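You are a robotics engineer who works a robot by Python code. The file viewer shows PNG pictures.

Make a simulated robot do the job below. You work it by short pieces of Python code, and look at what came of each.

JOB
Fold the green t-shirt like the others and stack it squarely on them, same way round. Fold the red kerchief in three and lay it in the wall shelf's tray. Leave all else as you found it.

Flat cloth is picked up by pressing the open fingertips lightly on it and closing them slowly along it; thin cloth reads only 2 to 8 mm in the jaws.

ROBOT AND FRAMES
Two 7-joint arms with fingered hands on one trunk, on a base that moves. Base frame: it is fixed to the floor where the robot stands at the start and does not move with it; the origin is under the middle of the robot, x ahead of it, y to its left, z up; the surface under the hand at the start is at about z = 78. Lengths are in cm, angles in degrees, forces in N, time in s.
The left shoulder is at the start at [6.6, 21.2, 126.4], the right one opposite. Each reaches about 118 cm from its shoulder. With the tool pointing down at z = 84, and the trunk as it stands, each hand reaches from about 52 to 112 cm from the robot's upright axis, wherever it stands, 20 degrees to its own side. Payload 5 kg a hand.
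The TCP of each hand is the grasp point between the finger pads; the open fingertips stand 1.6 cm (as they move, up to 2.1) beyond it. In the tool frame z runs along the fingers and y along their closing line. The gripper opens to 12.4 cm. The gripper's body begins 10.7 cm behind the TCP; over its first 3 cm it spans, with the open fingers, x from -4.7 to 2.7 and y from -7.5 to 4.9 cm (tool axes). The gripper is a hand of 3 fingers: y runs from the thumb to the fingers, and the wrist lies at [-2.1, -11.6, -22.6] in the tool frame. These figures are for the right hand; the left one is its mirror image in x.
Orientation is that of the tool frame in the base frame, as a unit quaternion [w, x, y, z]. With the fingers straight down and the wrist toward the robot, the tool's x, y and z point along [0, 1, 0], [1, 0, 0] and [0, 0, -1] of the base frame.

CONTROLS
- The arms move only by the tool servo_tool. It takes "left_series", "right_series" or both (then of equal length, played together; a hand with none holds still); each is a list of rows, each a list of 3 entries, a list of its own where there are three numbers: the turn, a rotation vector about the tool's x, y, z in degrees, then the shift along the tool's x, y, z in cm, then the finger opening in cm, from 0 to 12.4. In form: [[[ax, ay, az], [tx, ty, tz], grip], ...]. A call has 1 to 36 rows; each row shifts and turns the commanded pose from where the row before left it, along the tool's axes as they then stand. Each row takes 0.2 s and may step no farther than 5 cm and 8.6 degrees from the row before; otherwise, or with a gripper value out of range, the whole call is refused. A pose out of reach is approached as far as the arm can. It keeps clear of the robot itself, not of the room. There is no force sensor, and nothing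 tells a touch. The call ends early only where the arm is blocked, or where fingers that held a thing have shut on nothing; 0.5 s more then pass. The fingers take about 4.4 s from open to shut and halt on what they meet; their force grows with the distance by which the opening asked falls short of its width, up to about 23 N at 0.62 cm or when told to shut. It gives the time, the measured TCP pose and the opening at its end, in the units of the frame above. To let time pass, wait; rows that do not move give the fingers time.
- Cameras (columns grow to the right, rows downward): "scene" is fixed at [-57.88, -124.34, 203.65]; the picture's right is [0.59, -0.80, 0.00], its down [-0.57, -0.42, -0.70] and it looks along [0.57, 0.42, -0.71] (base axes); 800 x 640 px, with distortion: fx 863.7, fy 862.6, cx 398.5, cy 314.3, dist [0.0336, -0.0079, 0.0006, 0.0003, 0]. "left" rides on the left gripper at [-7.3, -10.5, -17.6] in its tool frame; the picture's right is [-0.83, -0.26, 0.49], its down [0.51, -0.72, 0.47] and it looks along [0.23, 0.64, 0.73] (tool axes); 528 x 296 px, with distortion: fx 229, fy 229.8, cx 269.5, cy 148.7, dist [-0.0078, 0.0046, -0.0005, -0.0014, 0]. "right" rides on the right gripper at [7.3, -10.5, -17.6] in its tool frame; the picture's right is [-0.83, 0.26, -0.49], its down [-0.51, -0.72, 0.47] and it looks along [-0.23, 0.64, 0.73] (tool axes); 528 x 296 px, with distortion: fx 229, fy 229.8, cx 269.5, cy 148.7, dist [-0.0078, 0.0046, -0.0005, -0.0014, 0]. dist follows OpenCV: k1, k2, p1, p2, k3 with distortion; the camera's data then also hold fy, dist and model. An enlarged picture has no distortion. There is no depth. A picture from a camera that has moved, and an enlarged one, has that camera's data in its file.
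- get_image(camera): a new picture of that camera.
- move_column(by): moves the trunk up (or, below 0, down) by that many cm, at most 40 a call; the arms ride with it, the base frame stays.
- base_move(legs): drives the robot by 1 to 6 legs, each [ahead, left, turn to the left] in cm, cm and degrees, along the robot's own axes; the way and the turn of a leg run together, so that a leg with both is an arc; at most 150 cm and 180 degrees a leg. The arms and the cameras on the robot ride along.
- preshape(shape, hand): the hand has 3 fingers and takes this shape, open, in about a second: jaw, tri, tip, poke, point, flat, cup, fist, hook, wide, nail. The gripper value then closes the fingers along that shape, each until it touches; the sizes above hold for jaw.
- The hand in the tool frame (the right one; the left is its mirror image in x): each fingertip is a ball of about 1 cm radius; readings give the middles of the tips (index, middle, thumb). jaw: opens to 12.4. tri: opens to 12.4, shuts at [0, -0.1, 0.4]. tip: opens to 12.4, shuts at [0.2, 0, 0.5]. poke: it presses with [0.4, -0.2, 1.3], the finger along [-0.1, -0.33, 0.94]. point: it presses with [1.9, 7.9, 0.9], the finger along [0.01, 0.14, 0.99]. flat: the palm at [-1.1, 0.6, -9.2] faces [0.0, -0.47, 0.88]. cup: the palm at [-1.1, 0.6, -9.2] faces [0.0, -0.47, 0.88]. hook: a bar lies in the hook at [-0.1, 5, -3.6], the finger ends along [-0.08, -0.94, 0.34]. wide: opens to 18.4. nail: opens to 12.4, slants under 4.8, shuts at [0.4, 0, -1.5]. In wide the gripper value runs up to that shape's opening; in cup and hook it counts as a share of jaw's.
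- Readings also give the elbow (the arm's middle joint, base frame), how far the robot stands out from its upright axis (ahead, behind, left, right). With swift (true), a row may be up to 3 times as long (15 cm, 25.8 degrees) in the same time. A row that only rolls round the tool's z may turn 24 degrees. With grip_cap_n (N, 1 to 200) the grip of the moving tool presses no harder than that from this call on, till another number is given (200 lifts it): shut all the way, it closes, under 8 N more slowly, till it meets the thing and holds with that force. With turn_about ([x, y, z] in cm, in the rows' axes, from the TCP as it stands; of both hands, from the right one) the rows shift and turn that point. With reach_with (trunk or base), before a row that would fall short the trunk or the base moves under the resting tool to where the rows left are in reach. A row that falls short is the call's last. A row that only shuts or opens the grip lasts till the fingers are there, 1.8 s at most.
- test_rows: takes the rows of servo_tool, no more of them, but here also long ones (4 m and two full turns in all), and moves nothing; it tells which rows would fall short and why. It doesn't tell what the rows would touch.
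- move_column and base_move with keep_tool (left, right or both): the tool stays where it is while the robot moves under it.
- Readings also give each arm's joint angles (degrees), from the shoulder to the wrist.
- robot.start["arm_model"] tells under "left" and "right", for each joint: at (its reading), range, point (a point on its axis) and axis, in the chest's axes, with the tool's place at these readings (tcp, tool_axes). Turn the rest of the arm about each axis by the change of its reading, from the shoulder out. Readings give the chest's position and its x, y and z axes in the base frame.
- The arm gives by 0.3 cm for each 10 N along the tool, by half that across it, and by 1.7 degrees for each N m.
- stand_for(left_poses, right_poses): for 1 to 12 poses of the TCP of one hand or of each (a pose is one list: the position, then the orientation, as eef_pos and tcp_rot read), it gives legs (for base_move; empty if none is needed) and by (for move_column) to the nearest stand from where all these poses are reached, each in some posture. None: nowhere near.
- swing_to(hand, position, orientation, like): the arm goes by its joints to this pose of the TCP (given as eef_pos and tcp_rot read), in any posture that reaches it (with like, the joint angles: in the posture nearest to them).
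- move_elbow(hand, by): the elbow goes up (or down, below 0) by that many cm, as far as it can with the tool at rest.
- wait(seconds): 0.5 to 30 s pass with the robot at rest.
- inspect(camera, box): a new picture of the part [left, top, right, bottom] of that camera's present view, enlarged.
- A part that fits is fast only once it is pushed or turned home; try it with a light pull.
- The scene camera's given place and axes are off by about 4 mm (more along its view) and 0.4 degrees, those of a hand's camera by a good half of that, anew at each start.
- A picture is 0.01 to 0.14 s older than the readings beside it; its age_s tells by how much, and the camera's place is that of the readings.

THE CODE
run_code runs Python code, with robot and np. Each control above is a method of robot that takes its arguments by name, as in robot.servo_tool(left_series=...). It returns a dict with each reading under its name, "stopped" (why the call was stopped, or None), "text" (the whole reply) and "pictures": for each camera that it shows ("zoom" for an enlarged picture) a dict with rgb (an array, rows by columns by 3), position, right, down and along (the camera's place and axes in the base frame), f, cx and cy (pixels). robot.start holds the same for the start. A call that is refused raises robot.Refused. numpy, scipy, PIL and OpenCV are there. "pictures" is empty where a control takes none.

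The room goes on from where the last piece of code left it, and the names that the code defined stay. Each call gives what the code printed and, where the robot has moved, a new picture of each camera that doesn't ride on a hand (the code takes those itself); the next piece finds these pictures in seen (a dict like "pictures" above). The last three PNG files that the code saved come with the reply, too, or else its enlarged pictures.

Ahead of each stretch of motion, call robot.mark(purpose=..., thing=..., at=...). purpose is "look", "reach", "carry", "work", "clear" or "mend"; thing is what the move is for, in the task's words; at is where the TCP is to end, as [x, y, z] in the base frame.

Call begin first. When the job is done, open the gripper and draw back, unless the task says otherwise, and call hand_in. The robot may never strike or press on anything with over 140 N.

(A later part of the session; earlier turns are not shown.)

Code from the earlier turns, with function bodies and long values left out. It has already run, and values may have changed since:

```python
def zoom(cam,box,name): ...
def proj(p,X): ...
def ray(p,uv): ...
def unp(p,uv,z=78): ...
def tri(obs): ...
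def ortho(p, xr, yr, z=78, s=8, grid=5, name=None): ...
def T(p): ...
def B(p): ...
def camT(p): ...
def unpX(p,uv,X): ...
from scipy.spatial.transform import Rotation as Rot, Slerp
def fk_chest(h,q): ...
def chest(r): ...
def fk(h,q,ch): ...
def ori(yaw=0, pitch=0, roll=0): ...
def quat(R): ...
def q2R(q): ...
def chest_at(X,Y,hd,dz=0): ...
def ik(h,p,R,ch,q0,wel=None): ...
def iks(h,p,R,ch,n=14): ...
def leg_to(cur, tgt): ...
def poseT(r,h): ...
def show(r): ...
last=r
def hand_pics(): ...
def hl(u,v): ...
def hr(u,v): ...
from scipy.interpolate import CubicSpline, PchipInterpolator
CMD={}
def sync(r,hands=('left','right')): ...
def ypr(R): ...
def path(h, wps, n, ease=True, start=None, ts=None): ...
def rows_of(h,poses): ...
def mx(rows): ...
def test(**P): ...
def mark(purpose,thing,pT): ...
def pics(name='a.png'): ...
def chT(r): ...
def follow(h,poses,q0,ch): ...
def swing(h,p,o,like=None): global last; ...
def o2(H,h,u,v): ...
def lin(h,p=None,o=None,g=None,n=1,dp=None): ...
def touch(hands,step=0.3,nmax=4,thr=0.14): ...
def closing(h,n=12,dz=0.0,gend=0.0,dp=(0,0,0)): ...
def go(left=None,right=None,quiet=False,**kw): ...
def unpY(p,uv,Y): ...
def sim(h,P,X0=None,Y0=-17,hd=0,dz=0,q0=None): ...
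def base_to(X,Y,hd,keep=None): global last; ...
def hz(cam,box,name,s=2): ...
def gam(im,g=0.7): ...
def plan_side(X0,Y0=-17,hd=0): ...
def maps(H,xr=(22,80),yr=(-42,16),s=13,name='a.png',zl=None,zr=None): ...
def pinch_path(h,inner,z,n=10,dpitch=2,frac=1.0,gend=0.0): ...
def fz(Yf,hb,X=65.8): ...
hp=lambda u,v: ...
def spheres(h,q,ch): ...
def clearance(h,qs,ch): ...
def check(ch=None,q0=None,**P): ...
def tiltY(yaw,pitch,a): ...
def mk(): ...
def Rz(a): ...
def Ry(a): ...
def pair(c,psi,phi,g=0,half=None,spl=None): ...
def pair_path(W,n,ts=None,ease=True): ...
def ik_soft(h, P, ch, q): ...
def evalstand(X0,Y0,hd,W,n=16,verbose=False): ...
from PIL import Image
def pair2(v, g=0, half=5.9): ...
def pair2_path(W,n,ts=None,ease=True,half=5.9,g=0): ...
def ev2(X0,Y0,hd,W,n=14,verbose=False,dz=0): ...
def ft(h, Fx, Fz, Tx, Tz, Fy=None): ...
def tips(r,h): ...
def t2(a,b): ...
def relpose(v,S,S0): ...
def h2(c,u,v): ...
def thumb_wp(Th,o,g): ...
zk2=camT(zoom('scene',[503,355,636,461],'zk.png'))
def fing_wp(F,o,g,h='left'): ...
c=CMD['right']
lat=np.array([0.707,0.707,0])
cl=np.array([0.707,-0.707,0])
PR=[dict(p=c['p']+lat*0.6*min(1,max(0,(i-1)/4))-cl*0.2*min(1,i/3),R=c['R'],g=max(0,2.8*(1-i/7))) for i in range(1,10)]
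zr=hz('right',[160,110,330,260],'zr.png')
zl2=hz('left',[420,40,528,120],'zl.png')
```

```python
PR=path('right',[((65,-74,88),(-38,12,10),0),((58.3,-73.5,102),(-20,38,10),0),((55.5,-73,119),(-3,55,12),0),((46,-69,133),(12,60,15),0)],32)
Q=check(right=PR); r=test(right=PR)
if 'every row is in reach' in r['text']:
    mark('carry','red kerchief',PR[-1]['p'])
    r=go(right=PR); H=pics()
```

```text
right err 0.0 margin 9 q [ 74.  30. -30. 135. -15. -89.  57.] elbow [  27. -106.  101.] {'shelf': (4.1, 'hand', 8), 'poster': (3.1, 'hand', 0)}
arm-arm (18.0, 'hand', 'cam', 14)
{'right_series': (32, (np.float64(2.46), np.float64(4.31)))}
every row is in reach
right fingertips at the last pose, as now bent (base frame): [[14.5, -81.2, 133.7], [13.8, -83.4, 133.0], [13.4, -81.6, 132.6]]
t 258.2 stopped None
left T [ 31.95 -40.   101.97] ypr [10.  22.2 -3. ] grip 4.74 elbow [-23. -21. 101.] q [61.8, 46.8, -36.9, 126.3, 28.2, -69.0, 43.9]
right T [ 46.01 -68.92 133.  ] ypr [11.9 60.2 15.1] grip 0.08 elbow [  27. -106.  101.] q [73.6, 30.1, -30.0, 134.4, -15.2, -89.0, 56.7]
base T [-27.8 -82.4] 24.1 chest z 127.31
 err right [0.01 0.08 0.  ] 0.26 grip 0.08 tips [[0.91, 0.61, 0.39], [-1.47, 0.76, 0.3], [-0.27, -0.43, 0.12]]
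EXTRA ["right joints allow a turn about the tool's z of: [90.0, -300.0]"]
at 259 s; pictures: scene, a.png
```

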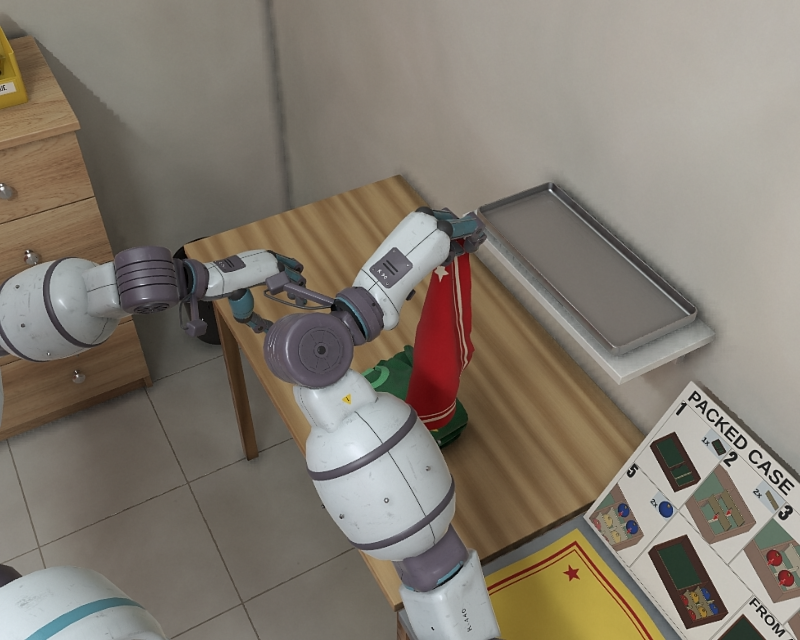

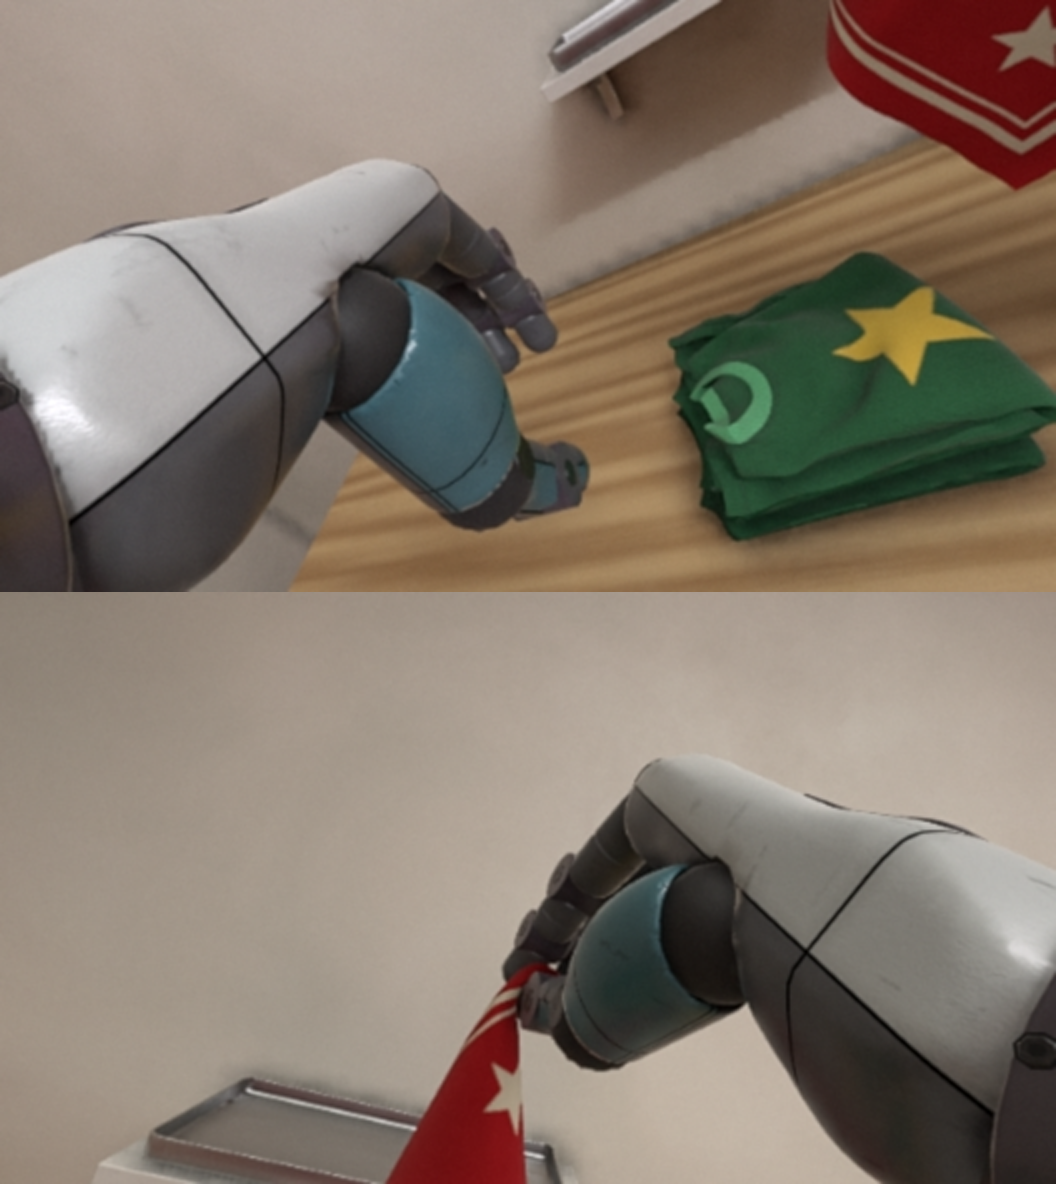

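```python
zk3=camT(zoom('scene',[330,215,600,445],'zk.png')); Image.fromarray(gam(zk3['rgb'])).save('zk.png')
zl=hz('left',[380,0,528,110],'zl.png'); zr=hz('right',[170,150,330,296],'zr.png')
```

```text
at 262 s; pictures: zk.png, zl.png, zr.png
```

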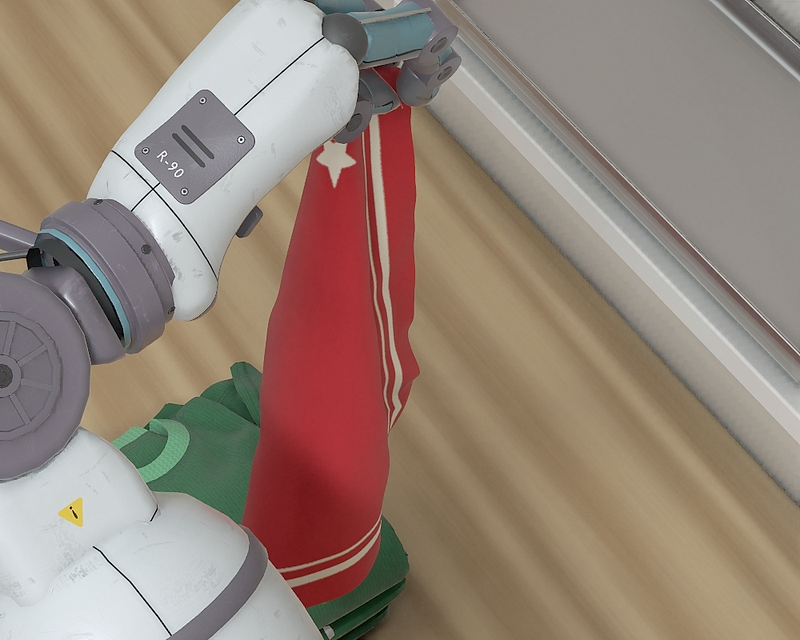

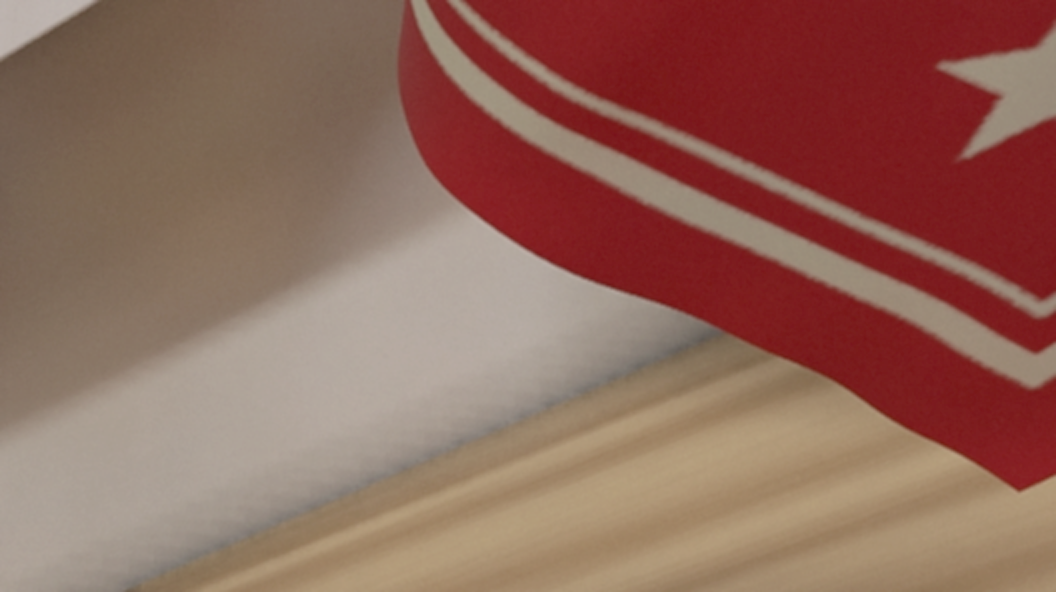

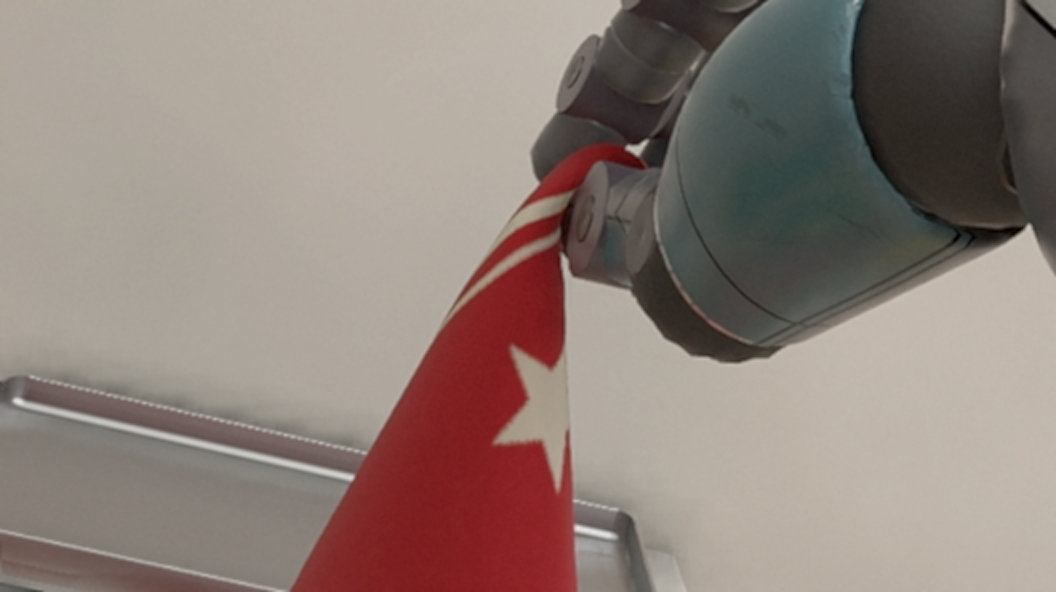

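```python
bt=[unpY(zl,(1018/2,490/2),y) for y in (-66,-69,-72)]; print(np.round(bt,1))
if min(b[2] for b in bt)>89.5:
    mark('carry','red kerchief',(48.9,-37.9,133))
    r=base_to(-24,-20,0); H=pics()
```

```text
[[ 41.6 -66.   95.1]
 [ 46.  -69.   91.5]
 [ 50.5 -72.   88. ]]
at 262 s; pictures: none, as the robot has not moved
```

```python
mark('carry','red kerchief',(48.9,-37.9,133))
r=base_to(-24,-20,0); H=pics()
```

```text
t 268.0 stopped None
left T [ 46.94  -4.66 101.98] ypr [-12.6  22.2  -3.1] grip 4.74 elbow [  4.  34. 101.] q [61.8, 46.8, -36.9, 126.3, 28.3, -68.9, 43.8]
right T [ 48.8  -36.79 132.95] ypr [-10.7  60.2  15. ] grip 0.08 elbow [ 17. -64. 101.] q [73.5, 30.2, -30.0, 134.5, -15.3, -88.8, 56.7]
base T [-24.4 -20.5] 1.2 chest z 127.32
at 269 s; pictures: scene, a.png
```

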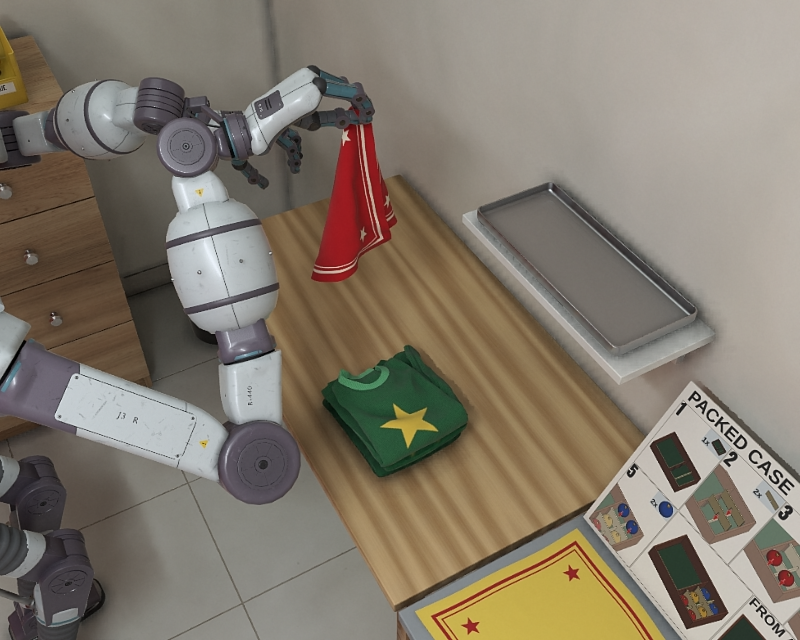

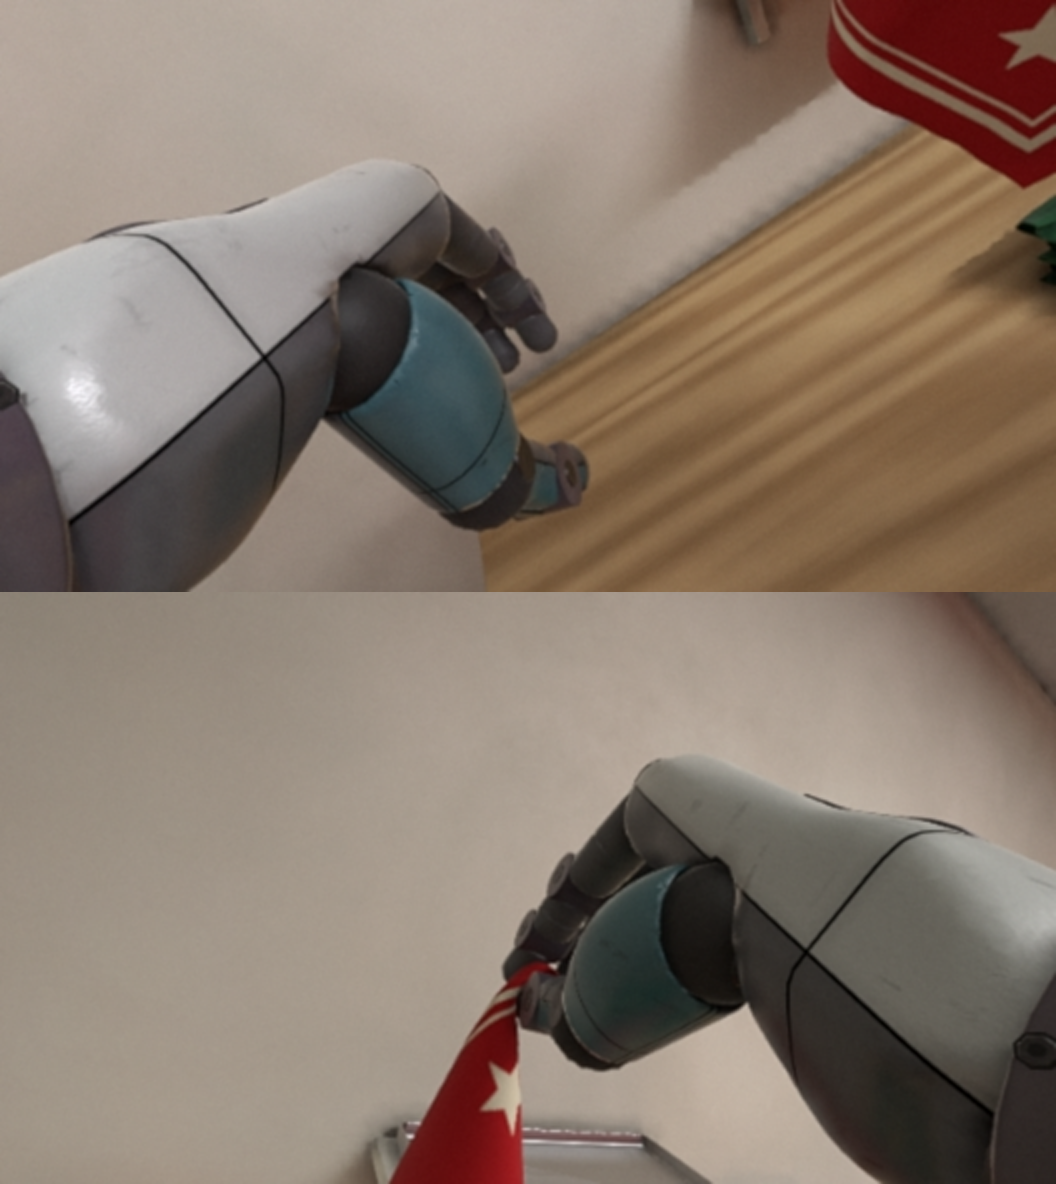

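```python
zk3=camT(zoom('scene',[240,110,470,294],'zk.png')); Image.fromarray(gam(zk3['rgb'])).save('zk.png')
zk4=camT(zoom('scene',[310,170,443,276],'zk4.png')); Image.fromarray(gam(zk4['rgb'])).save('zk4.png')
```

```text
at 270 s; pictures: zk.png, zk4.png
```

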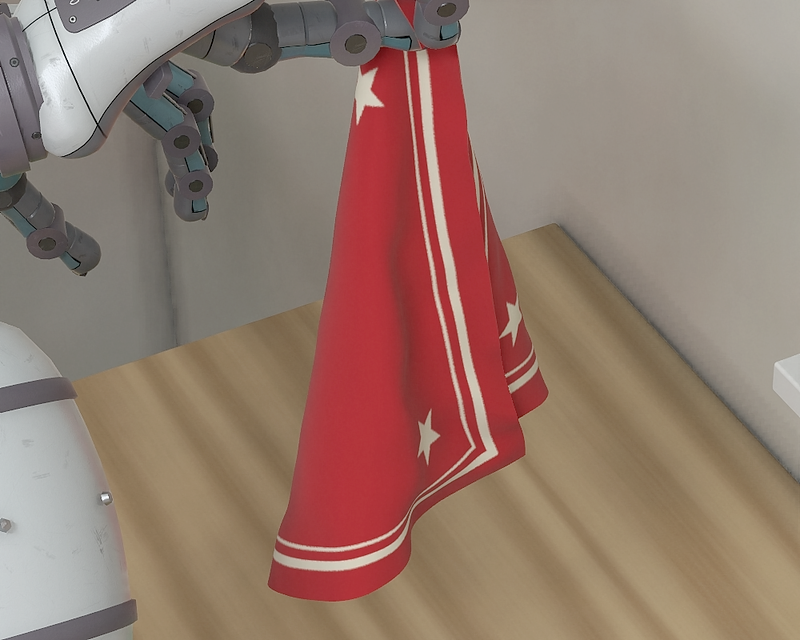

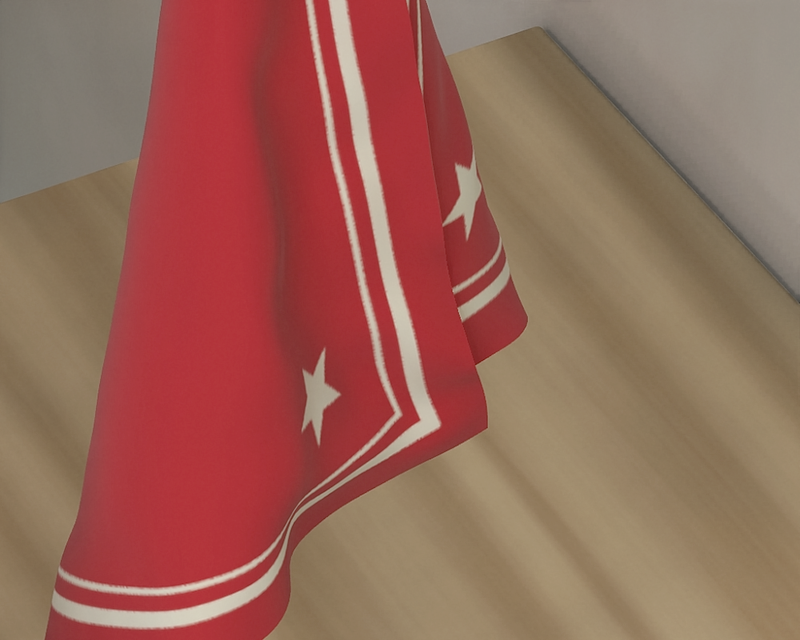

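```python
OFF=np.array([0.8,-0.5,0.0])
sc=camT(seen['scene'])
def moved(cam,S_old,S_new):
    R=Rz(S_new[2]-S_old[2]); c=dict(cam)
    c['position']=R@(cam['position']+OFF-np.array([S_old[0],S_old[1],0]))+np.array([S_new[0],S_new[1],0])
    for k in ('right','down','along'): c[k]=R@cam[k]
    return c
old=moved(sc,(-27.8,-82.4,24.1),(-24.4,-20.5,1.2)); new=dict(zk3); new['position']=zk3['position']+OFF
D_=tri([(old,(472.3,350.8)),(new,(525,455))]); print(D_, np.linalg.norm(D_[0]-CMD['right']['p']))
for z in (102,104,105,106,108):
    p=unp(new,(525,455),z); print(z,p.round(1),np.linalg.norm(p-CMD['right']['p']).round(1),'stripe',unp(new,(498,455),z+1.8).round(1),'star',unp(new,(427,436),z+4).round(1))
print('bottom',tri([(H['left'],(1025/2,187/2)),(new,(269,586))]))
```

```text
(array([ 54.45, -37.19, 106.68]), array([0.76, 0.76])) 26.873355466363634
102 [ 56.3 -33.1 102. ] 32.0 stripe [ 54.1 -34.3 103.8] star [ 50.4 -33.5 106. ]
104 [ 55.1 -35.2 104. ] 29.7 stripe [ 53.  -36.4 105.8] star [ 49.4 -35.7 108. ]
105 [ 54.6 -36.2 105. ] 28.5 stripe [ 52.4 -37.4 106.8] star [ 48.9 -36.7 109. ]
106 [ 54.  -37.2 106. ] 27.5 stripe [ 51.9 -38.4 107.8] star [ 48.3 -37.8 110. ]
108 [ 52.9 -39.3 108. ] 25.4 stripe [ 50.8 -40.5 109.8] star [ 47.3 -39.9 112. ]
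bottom (array([ 43.85, -29.37,  96.62]), array([1.24, 1.24]))
at 270 s; pictures: none, as the robot has not moved
```

```python
PR=path('right',[((45,-22,126),(94,60,15),0)],32)
PL=path('left',[((40,-2,100.5),(15,0,-75),4.6)],32)
Q=check(left=PL,right=PR); r=test(left=PL,right=PR)
if 'every row is in reach' in r['text']:
    mark('reach','red kerchief',PL[-1]['p'])
    r=go(left=PL,right=PR); H=pics()
```

```text
left err 0.0 margin 18 q [ 25.  46.  -7. 124.  65. -31.  65.] elbow [-16.  35.  93.] {'dresser': (2.3, 'elbow', 20), 'ybox': (3.8, 'elbow', 17)}
right err 0.0 margin 8 q [ 78.  36. -33.  96. 136. -57. -41.] elbow [ 17. -68. 105.] {}
arm-arm (20.5, 'cam', 'cam', 0)
{'left_series': (32, (np.float64(0.31), np.float64(3.09))), 'right_series': (32, (np.float64(0.69), np.float64(4.3)))}
every row is in reach
left fingertips at the last pose, as now bent (base frame): [[38.8, -19.6, 101.2], [38.9, -19.0, 98.9], [32.2, -18.2, 100.4]]
right fingertips at the last pose, as now bent (base frame): [[31.4, -37.7, 126.6], [33.6, -38.6, 126.0], [31.9, -38.8, 125.5]]
t 276.9 stopped None
left T [ 40.07  -2.11 100.47] ypr [ 15.2  -0.3 -75.1] grip 4.74 elbow [-16.  34.  93.] q [25.0, 46.0, -7.3, 123.6, 65.1, -31.0, 64.9]
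right T [ 45.04 -22.11 125.95] ypr [94.  60.2 15.1] grip 0.06 elbow [ 17. -67. 104.] q [77.1, 35.2, -31.1, 96.1, 134.1, -57.7, -40.2]
base T [-24.4 -20.6] 1.2 chest z 127.24
 err left [ 0.07 -0.11 -0.03] 0.16 grip 4.74 tips [[-0.95, 3.3, 0.55], [1.47, 3.3, 0.53], [0.01, -3.45, 0.44]]
 err right [ 0.04 -0.11 -0.05] 0.25 grip 0.06 tips [[0.83, 0.47, 0.41], [-1.62, 0.77, 0.34], [-0.43, -0.41, 0.06]]
EXTRA ["left joints allow a turn about the tool's z of: [10.0, -130.0]", "right joints allow a turn about the tool's z of: [230.0, -140.0]"]
at 277 s; pictures: scene, a.png
```

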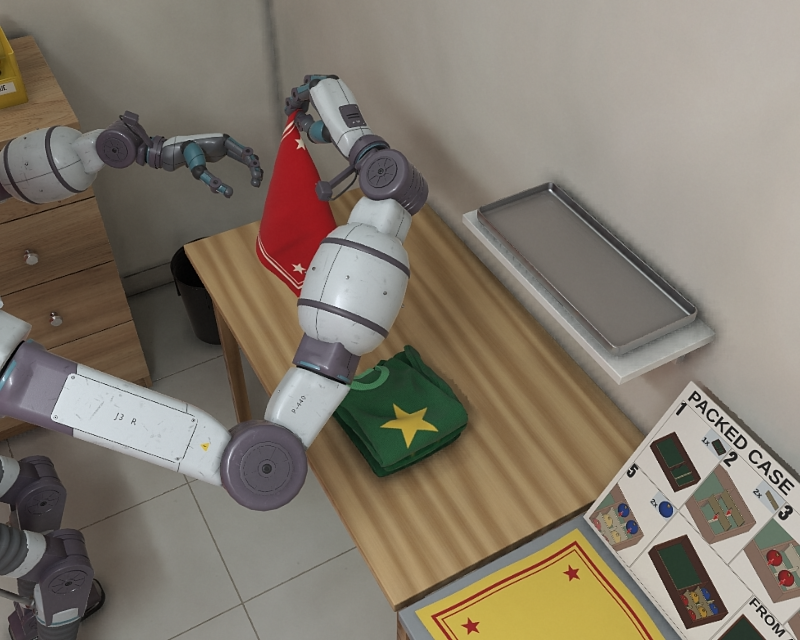

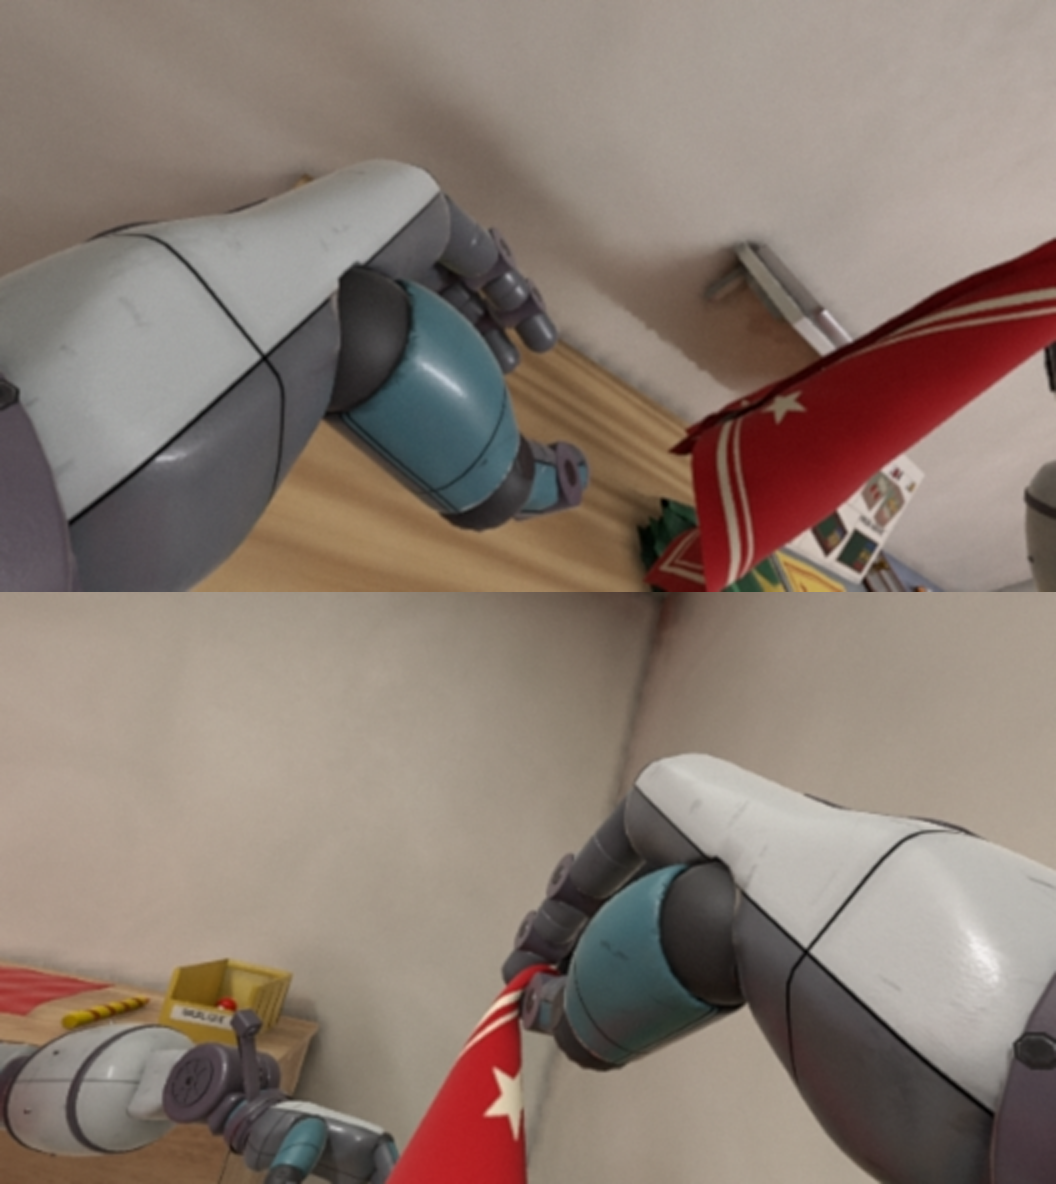

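```python
zl=hz('left',[310,165,430,260],'zl.png'); zl3=hz('left',[300,100,528,296],'zl3.png')
zk4=camT(zoom('scene',[200,110,400,310],'zk4.png')); Image.fromarray(gam(zk4['rgb'])).save('zk4.png')
print(zl['position'])
```

```text
[ 25.95190797   9.78664768 111.99      ]
at 277 s; pictures: zl.png, zl3.png, zk4.png
```

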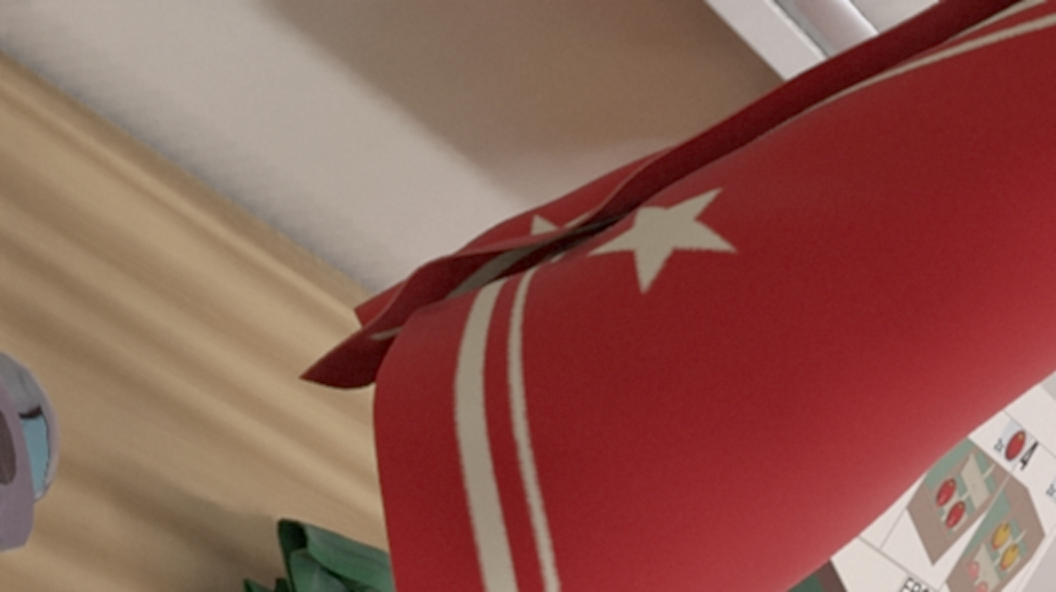

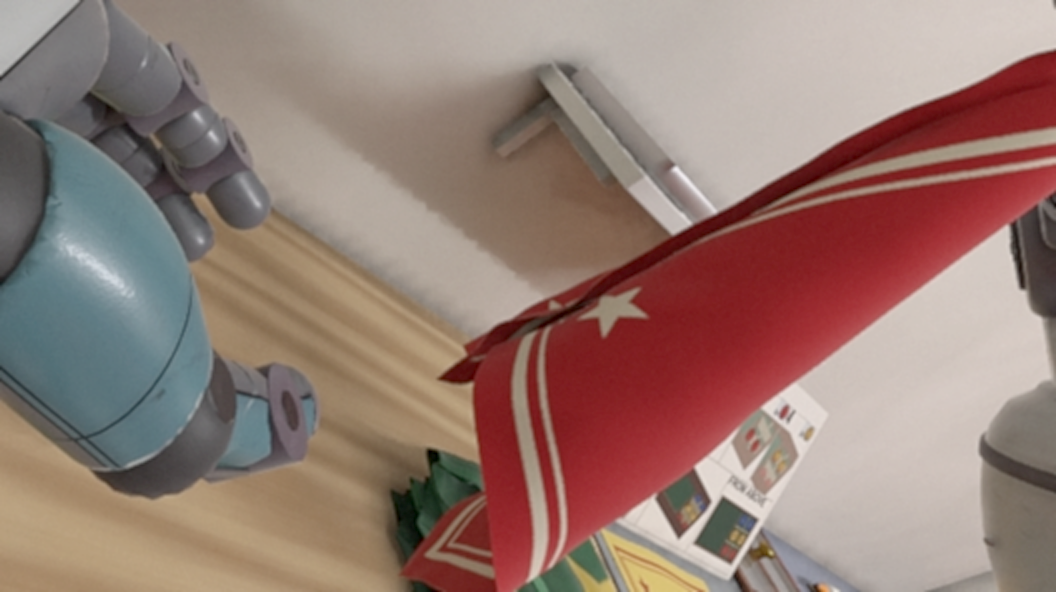

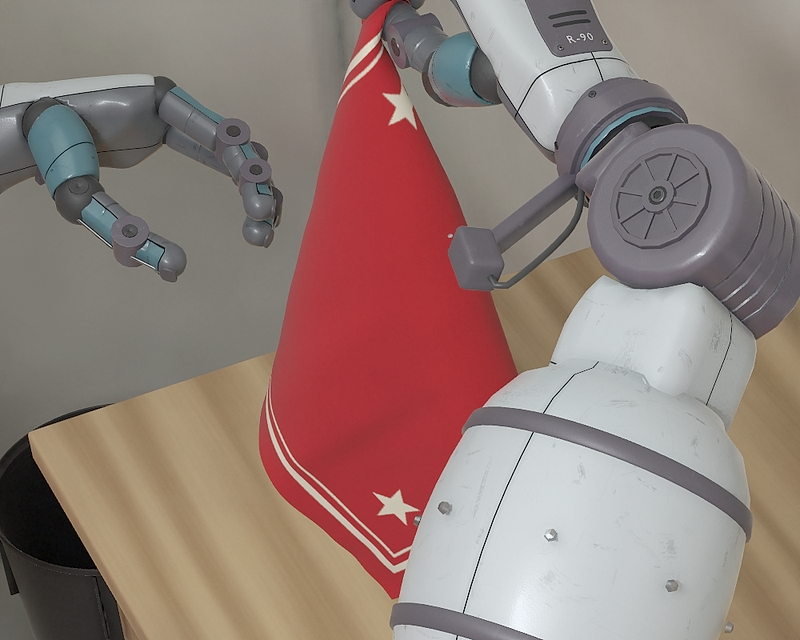

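```python
ZA=zl; apex=CMD['right']['p']+np.array([0,0,-0.6])
def along(cam,uv,ds):
    o=cam['position']; d=unp(cam,uv,50)-o; d/=np.linalg.norm(d); return [(o+d*s) for s in ds]
for nm,uv in [('Dtip',(300,378)),('Bbottom',(378,385)),('Bstar',(660,232)),('Dstar',(540,228))]:
    print(nm,[(p.round(1).tolist(),round(float(np.linalg.norm(p-apex)),1)) for p in along(ZA,(uv[0]/2,uv[1]/2),[30,33,36,39])])
```

```text
Dtip [([41.3, -13.2, 100.2], 26.9), ([42.8, -15.5, 99.0], 27.2), ([44.3, -17.8, 97.9], 27.9), ([45.9, -20.1, 96.7], 28.8)]
Bbottom [([40.8, -14.0, 101.3], 25.7), ([42.3, -16.3, 100.3], 25.9), ([43.8, -18.7, 99.2], 26.4), ([45.3, -21.1, 98.1], 27.3)]
Bstar [([41.6, -15.3, 107.0], 19.9), ([43.1, -17.9, 106.4], 19.5), ([44.7, -20.4, 105.9], 19.5), ([46.2, -22.9, 105.4], 20.0)]
Dstar [([42.3, -14.5, 105.3], 21.6), ([43.9, -16.9, 104.6], 21.4), ([45.5, -19.3, 104.0], 21.6), ([47.2, -21.8, 103.3], 22.2)]
at 277 s; pictures: none, as the robot has not moved
```

```python
PL=path('left',[((40.9,-12.8,100.8),(33,0,-78),3.4)],12)
Q=check(left=PL)
mark('reach','red kerchief',PL[-1]['p'])
r=go(left=PL); H=pics()
zl=hz('left',[240,130,400,250],'zl.png')
zk4=camT(zoom('scene',[200,150,360,310],'zk4.png')); Image.fromarray(gam(zk4['rgb'])).save('zk4.png')
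```

```text
left err 0.0 margin 12 q [ 23.  13.  -9. 132.  17. -47.  82.] elbow [-17.  11.  80.] {'dresser': (4.3, 'elbow', 0)}
arm-arm (28.3, 'hand', 'hand', 11)
t 279.7 stopped None
left T [ 40.92 -12.95 100.83] ypr [ 33.1   0.1 -77.8] grip 3.39 elbow [-17.  10.  80.] q [23.1, 12.6, -9.4, 132.3, 16.8, -47.0, 81.4]
right T [ 45.03 -22.15 125.97] ypr [93.8 60.3 14.9] grip 0.06 elbow [ 17. -67. 104.] q [77.1, 35.2, -31.1, 96.1, 134.1, -57.7, -40.1]
base T [-24.4 -20.6] 1.2 chest z 127.25
 err left [ 0.02 -0.15  0.03] 0.28 grip 3.39 tips [[-0.77, 2.55, 0.48], [1.51, 2.69, 0.6], [0.04, -2.79, 0.41]]
EXTRA ["left joints allow a turn about the tool's z of: [320.0, -110.0]"]
at 280 s; pictures: scene, a.png, zl.png, zk4.png
```

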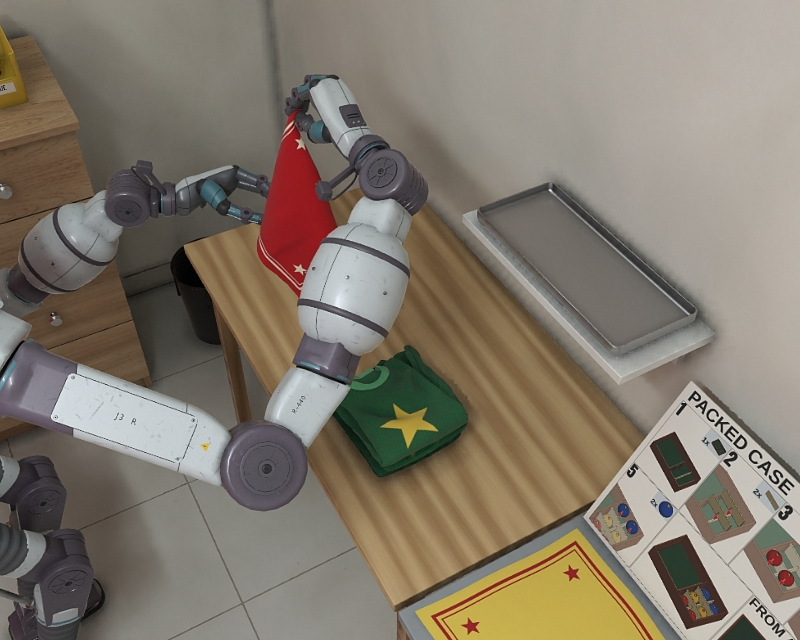

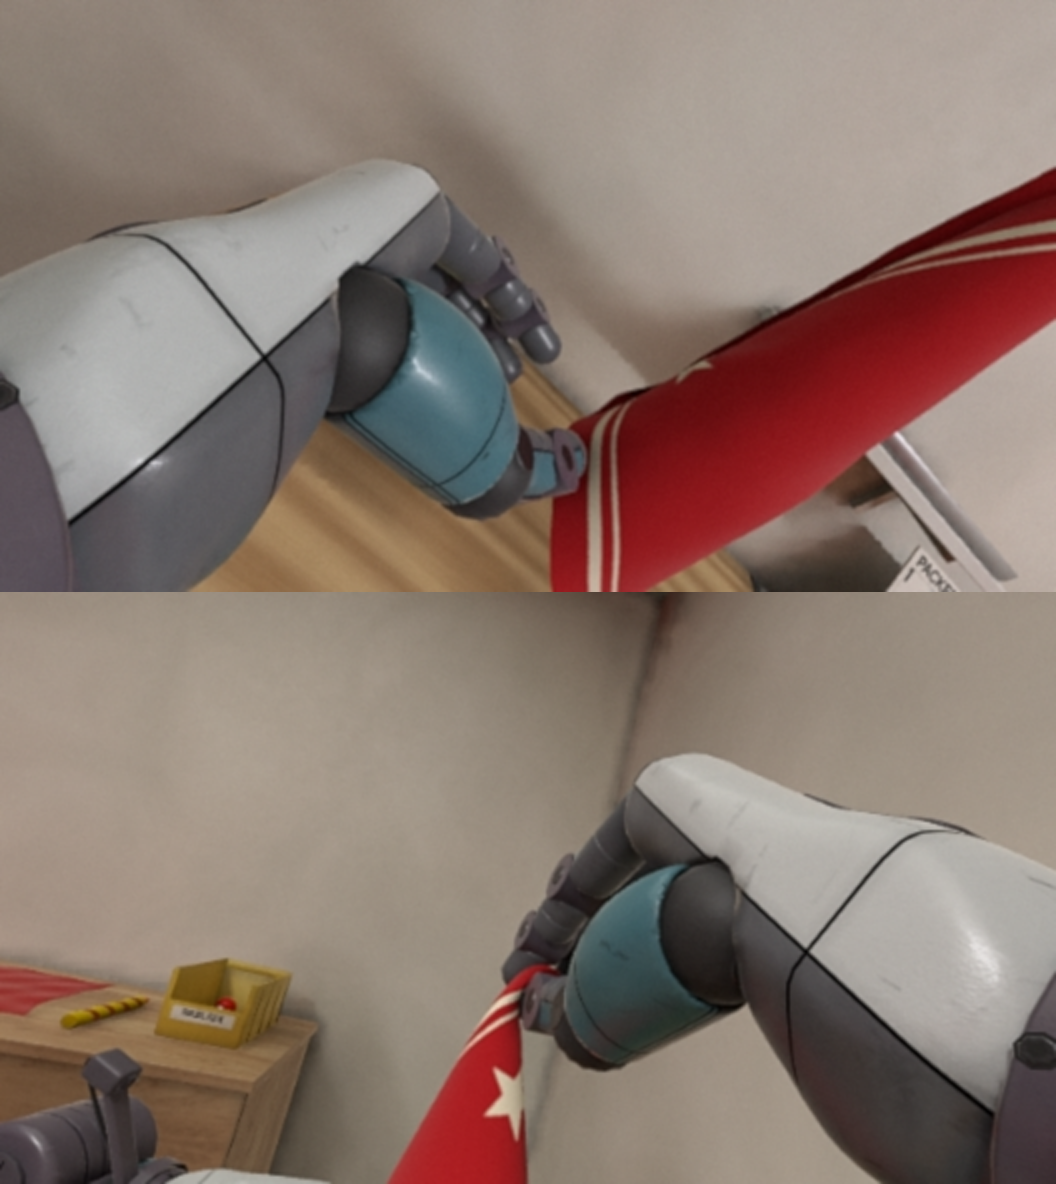

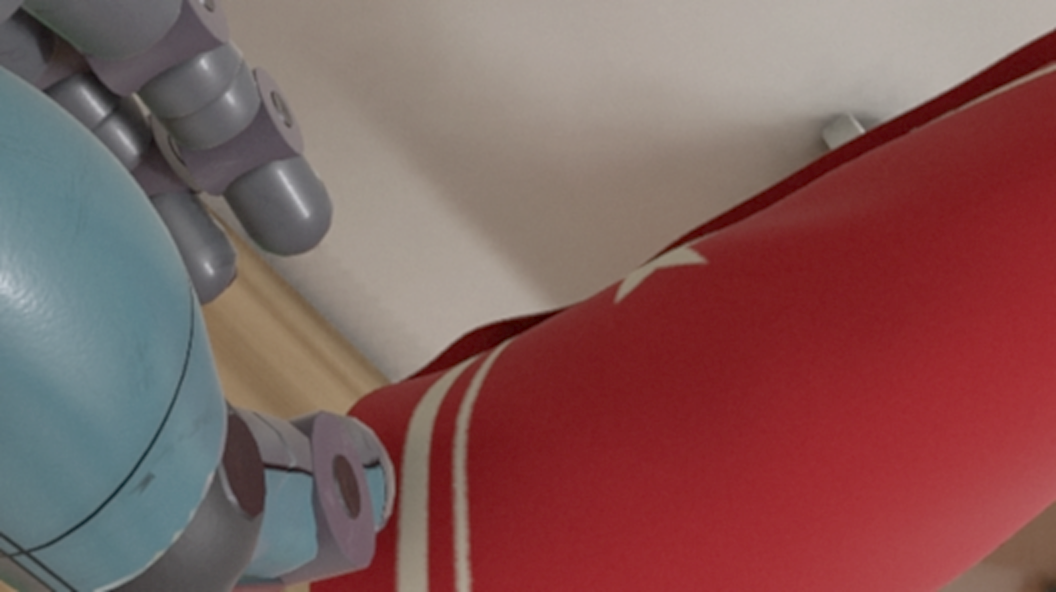

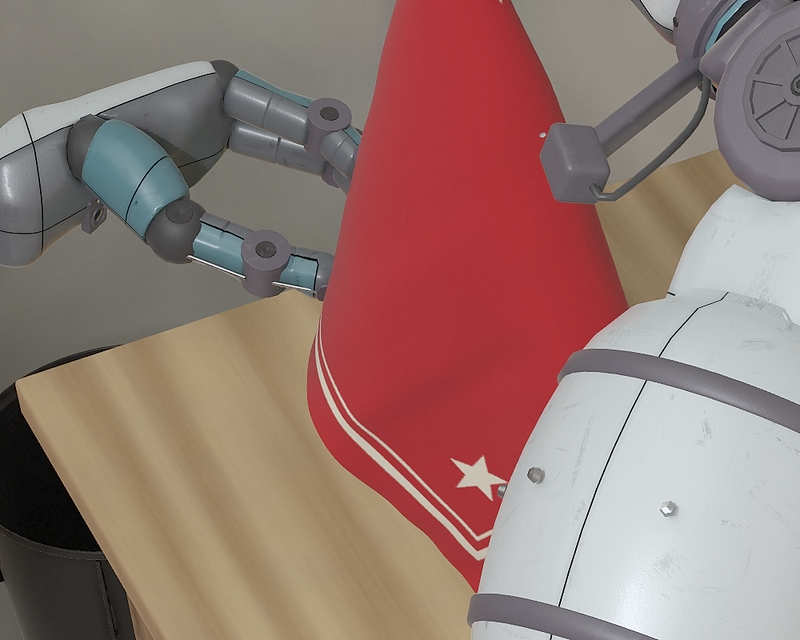

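```python
ZB=zl
for nm,a,b in [('Bstar low pt',(645,293),(615,303)),('Bstar right pt',(738,251),(708,263)),('Bstar top pt',(722,187),(690,245)),('D kink',(432,260),(478,329)),('D edge up',(665,152),(668,248))]:
    print(nm,tri([h2(ZA,*a),h2(ZB,*b)]))
for nm,uv in [('Dtip',(300,378))]:
    for p in along(ZA,(uv[0]/2,uv[1]/2),[31,33,34.5,36,38,40]): print(p.round(1),(proj(ZB,p)*2).round())
# B stripe curve by epipolar matching
sA=[(490,285),(472,340),(468,390),(476,460),(492,540),(500,590)]; sB=np.array([(470,360),(440,385),(420,425),(412,480),(410,540),(412,590)],float)
from scipy.interpolate import interp1d
tt=np.linspace(0,5,200); cb=interp1d(np.arange(6),sB,axis=0,kind='quadratic')(tt)
for a in sA:
    best=min(((tri([h2(ZA,*a),h2(ZB,*b)])[1][0],tuple(b.round())) for b in cb)); print(a,best,tri([h2(ZA,*a),h2(ZB,*best[1])])[0])
print(tips(last,'left').round(1))
```

```text
Bstar low pt (array([ 41.59, -16.89, 105.77]), array([0.05, 0.05]))
Bstar right pt (array([ 41.64, -17.25, 107.54]), array([0.05, 0.05]))
Bstar top pt (array([ 43.03, -17.56, 107.56]), array([0.4, 0.4]))
D kink (array([ 45.22, -17.83, 101.82]), array([0.08, 0.08]))
D edge up (array([ 44.92, -18.49, 106.81]), array([0.47, 0.47]))
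[ 41.8 -13.9  99.8] [279. 355.]
[ 42.8 -15.5  99. ] [309. 389.]
[ 43.6 -16.6  98.5] [330. 412.]
[ 44.3 -17.8  97.9] [348. 434.]
[ 45.4 -19.3  97.1] [370. 459.]
[ 46.4 -20.8  96.3] [390. 482.]
(490, 285) (np.float64(0.55), (np.float64(470.0), np.float64(360.0))) [ 43.3  -17.13 102.58]
(472, 340) (np.float64(0.0), (np.float64(469.0), np.float64(360.0))) [ 42.41 -16.72 102.38]
(468, 390) (np.float64(0.0), (np.float64(438.0), np.float64(388.0))) [ 41.17 -16.12 102.1 ]
(476, 460) (np.float64(0.0), (np.float64(416.0), np.float64(441.0))) [ 39.78 -15.95 101.75]
(492, 540) (np.float64(0.0), (np.float64(410.0), np.float64(519.0))) [ 38.58 -16.42 101.24]
(500, 590) (np.float64(0.0), (np.float64(411.0), np.float64(576.0))) [ 38.   -16.98 100.79]
[[ 43.4 -12.1 101.5]
 [ 43.3 -11.7  99.2]
 [ 38.8 -14.8 100.7]]
at 280 s; pictures: none, as the robot has not moved
```

```python
from scipy.spatial.transform import Slerp, RotationSpline
def spath(h,wps,n,ts=None,ease=True,start=None):
    # wps: (pos,R,grip); smooth path with rotation interpolation free of gimbal lock
    c=start or CMD[h]
    Ps=np.array([np.r_[c['p'],c['g']]]+[np.r_[p,g] for p,R,g in wps],float)
    Rs=Rot.from_matrix([c['R']]+[R if np.shape(R)==(3,3) else ori(*R) for p,R,g in wps])
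    if ts is None:
        ang=np.degrees((Rs[:-1].inv()*Rs[1:]).magnitude())
        d=np.maximum(np.linalg.norm(np.diff(Ps[:,:3],axis=0),axis=1),0.5*ang)+1e-3; s=np.r_[0,np.cumsum(d)]/d.sum()
    else: s=np.r_[0,ts]
    t=np.arange(1,n+1)/n
    if ease: t=0.45*t+0.55*(0.5-0.5*np.cos(np.pi*t))
    t=np.clip(t,0,1); s[-1]=1
    q=Rs.as_quat()
    for i in range(1,len(q)):
        if q[i]@q[i-1]<0: q[i]=-q[i]
    Qi=PchipInterpolator(s,q)(t); V=PchipInterpolator(s,Ps)(t)
    return [dict(p=v[:3],R=Rot.from_quat(a/np.linalg.norm(a)).as_matrix(),g=float(np.clip(v[3],0,12.4))) for v,a in zip(V,Qi)]
RG=ori(31,0,-91)
PL=spath('left',[((42.6,-14.5,99.15),RG,3.1),((45.4,-19.1,99.15),RG,3.1)],12)
Q=check(left=PL)
mark('reach','red kerchief',PL[-1]['p'])
r=go(left=PL); H=pics(); print(tips(last,'left').round(1))
zl=hz('left',[220,130,380,270],'zl.png')
zk4=camT(zoom('scene',[200,150,360,310],'zk4.png')); Image.fromarray(gam(zk4['rgb'])).save('zk4.png')
```

```text
left err 0.0 margin 13 q [ 25.   7. -14. 120.  20. -28.  79.] elbow [-15.   5.  79.] {}
arm-arm (26.3, 'hand', 'hand', 11)
t 283.1 stopped None
left T [ 45.44 -19.18  99.23] ypr [-155.8 -173.3  -89. ] grip 3.17 elbow [-15.   5.  79.] q [25.0, 6.6, -13.9, 120.1, 19.7, -28.2, 79.8]
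right T [ 45.03 -22.13 125.96] ypr [93.9 60.1 15. ] grip 0.06 elbow [ 17. -67. 104.] q [77.0, 35.2, -31.1, 96.1, 134.1, -57.7, -40.2]
base T [-24.4 -20.6] 1.2 chest z 127.34
 err left [ 0.04 -0.08  0.08] 0.16 grip 3.17 tips [[-0.83, 2.48, 0.56], [1.5, 2.51, 0.5], [0.04, -2.72, 0.45]]
EXTRA ["left joints allow a turn about the tool's z of: [320.0, -130.0]"]
[[ 47.8 -18.4 100.1]
 [ 47.9 -18.3  97.7]
 [ 43.3 -21.   99.2]]
at 284 s; pictures: scene, a.png, zl.png, zk4.png
```

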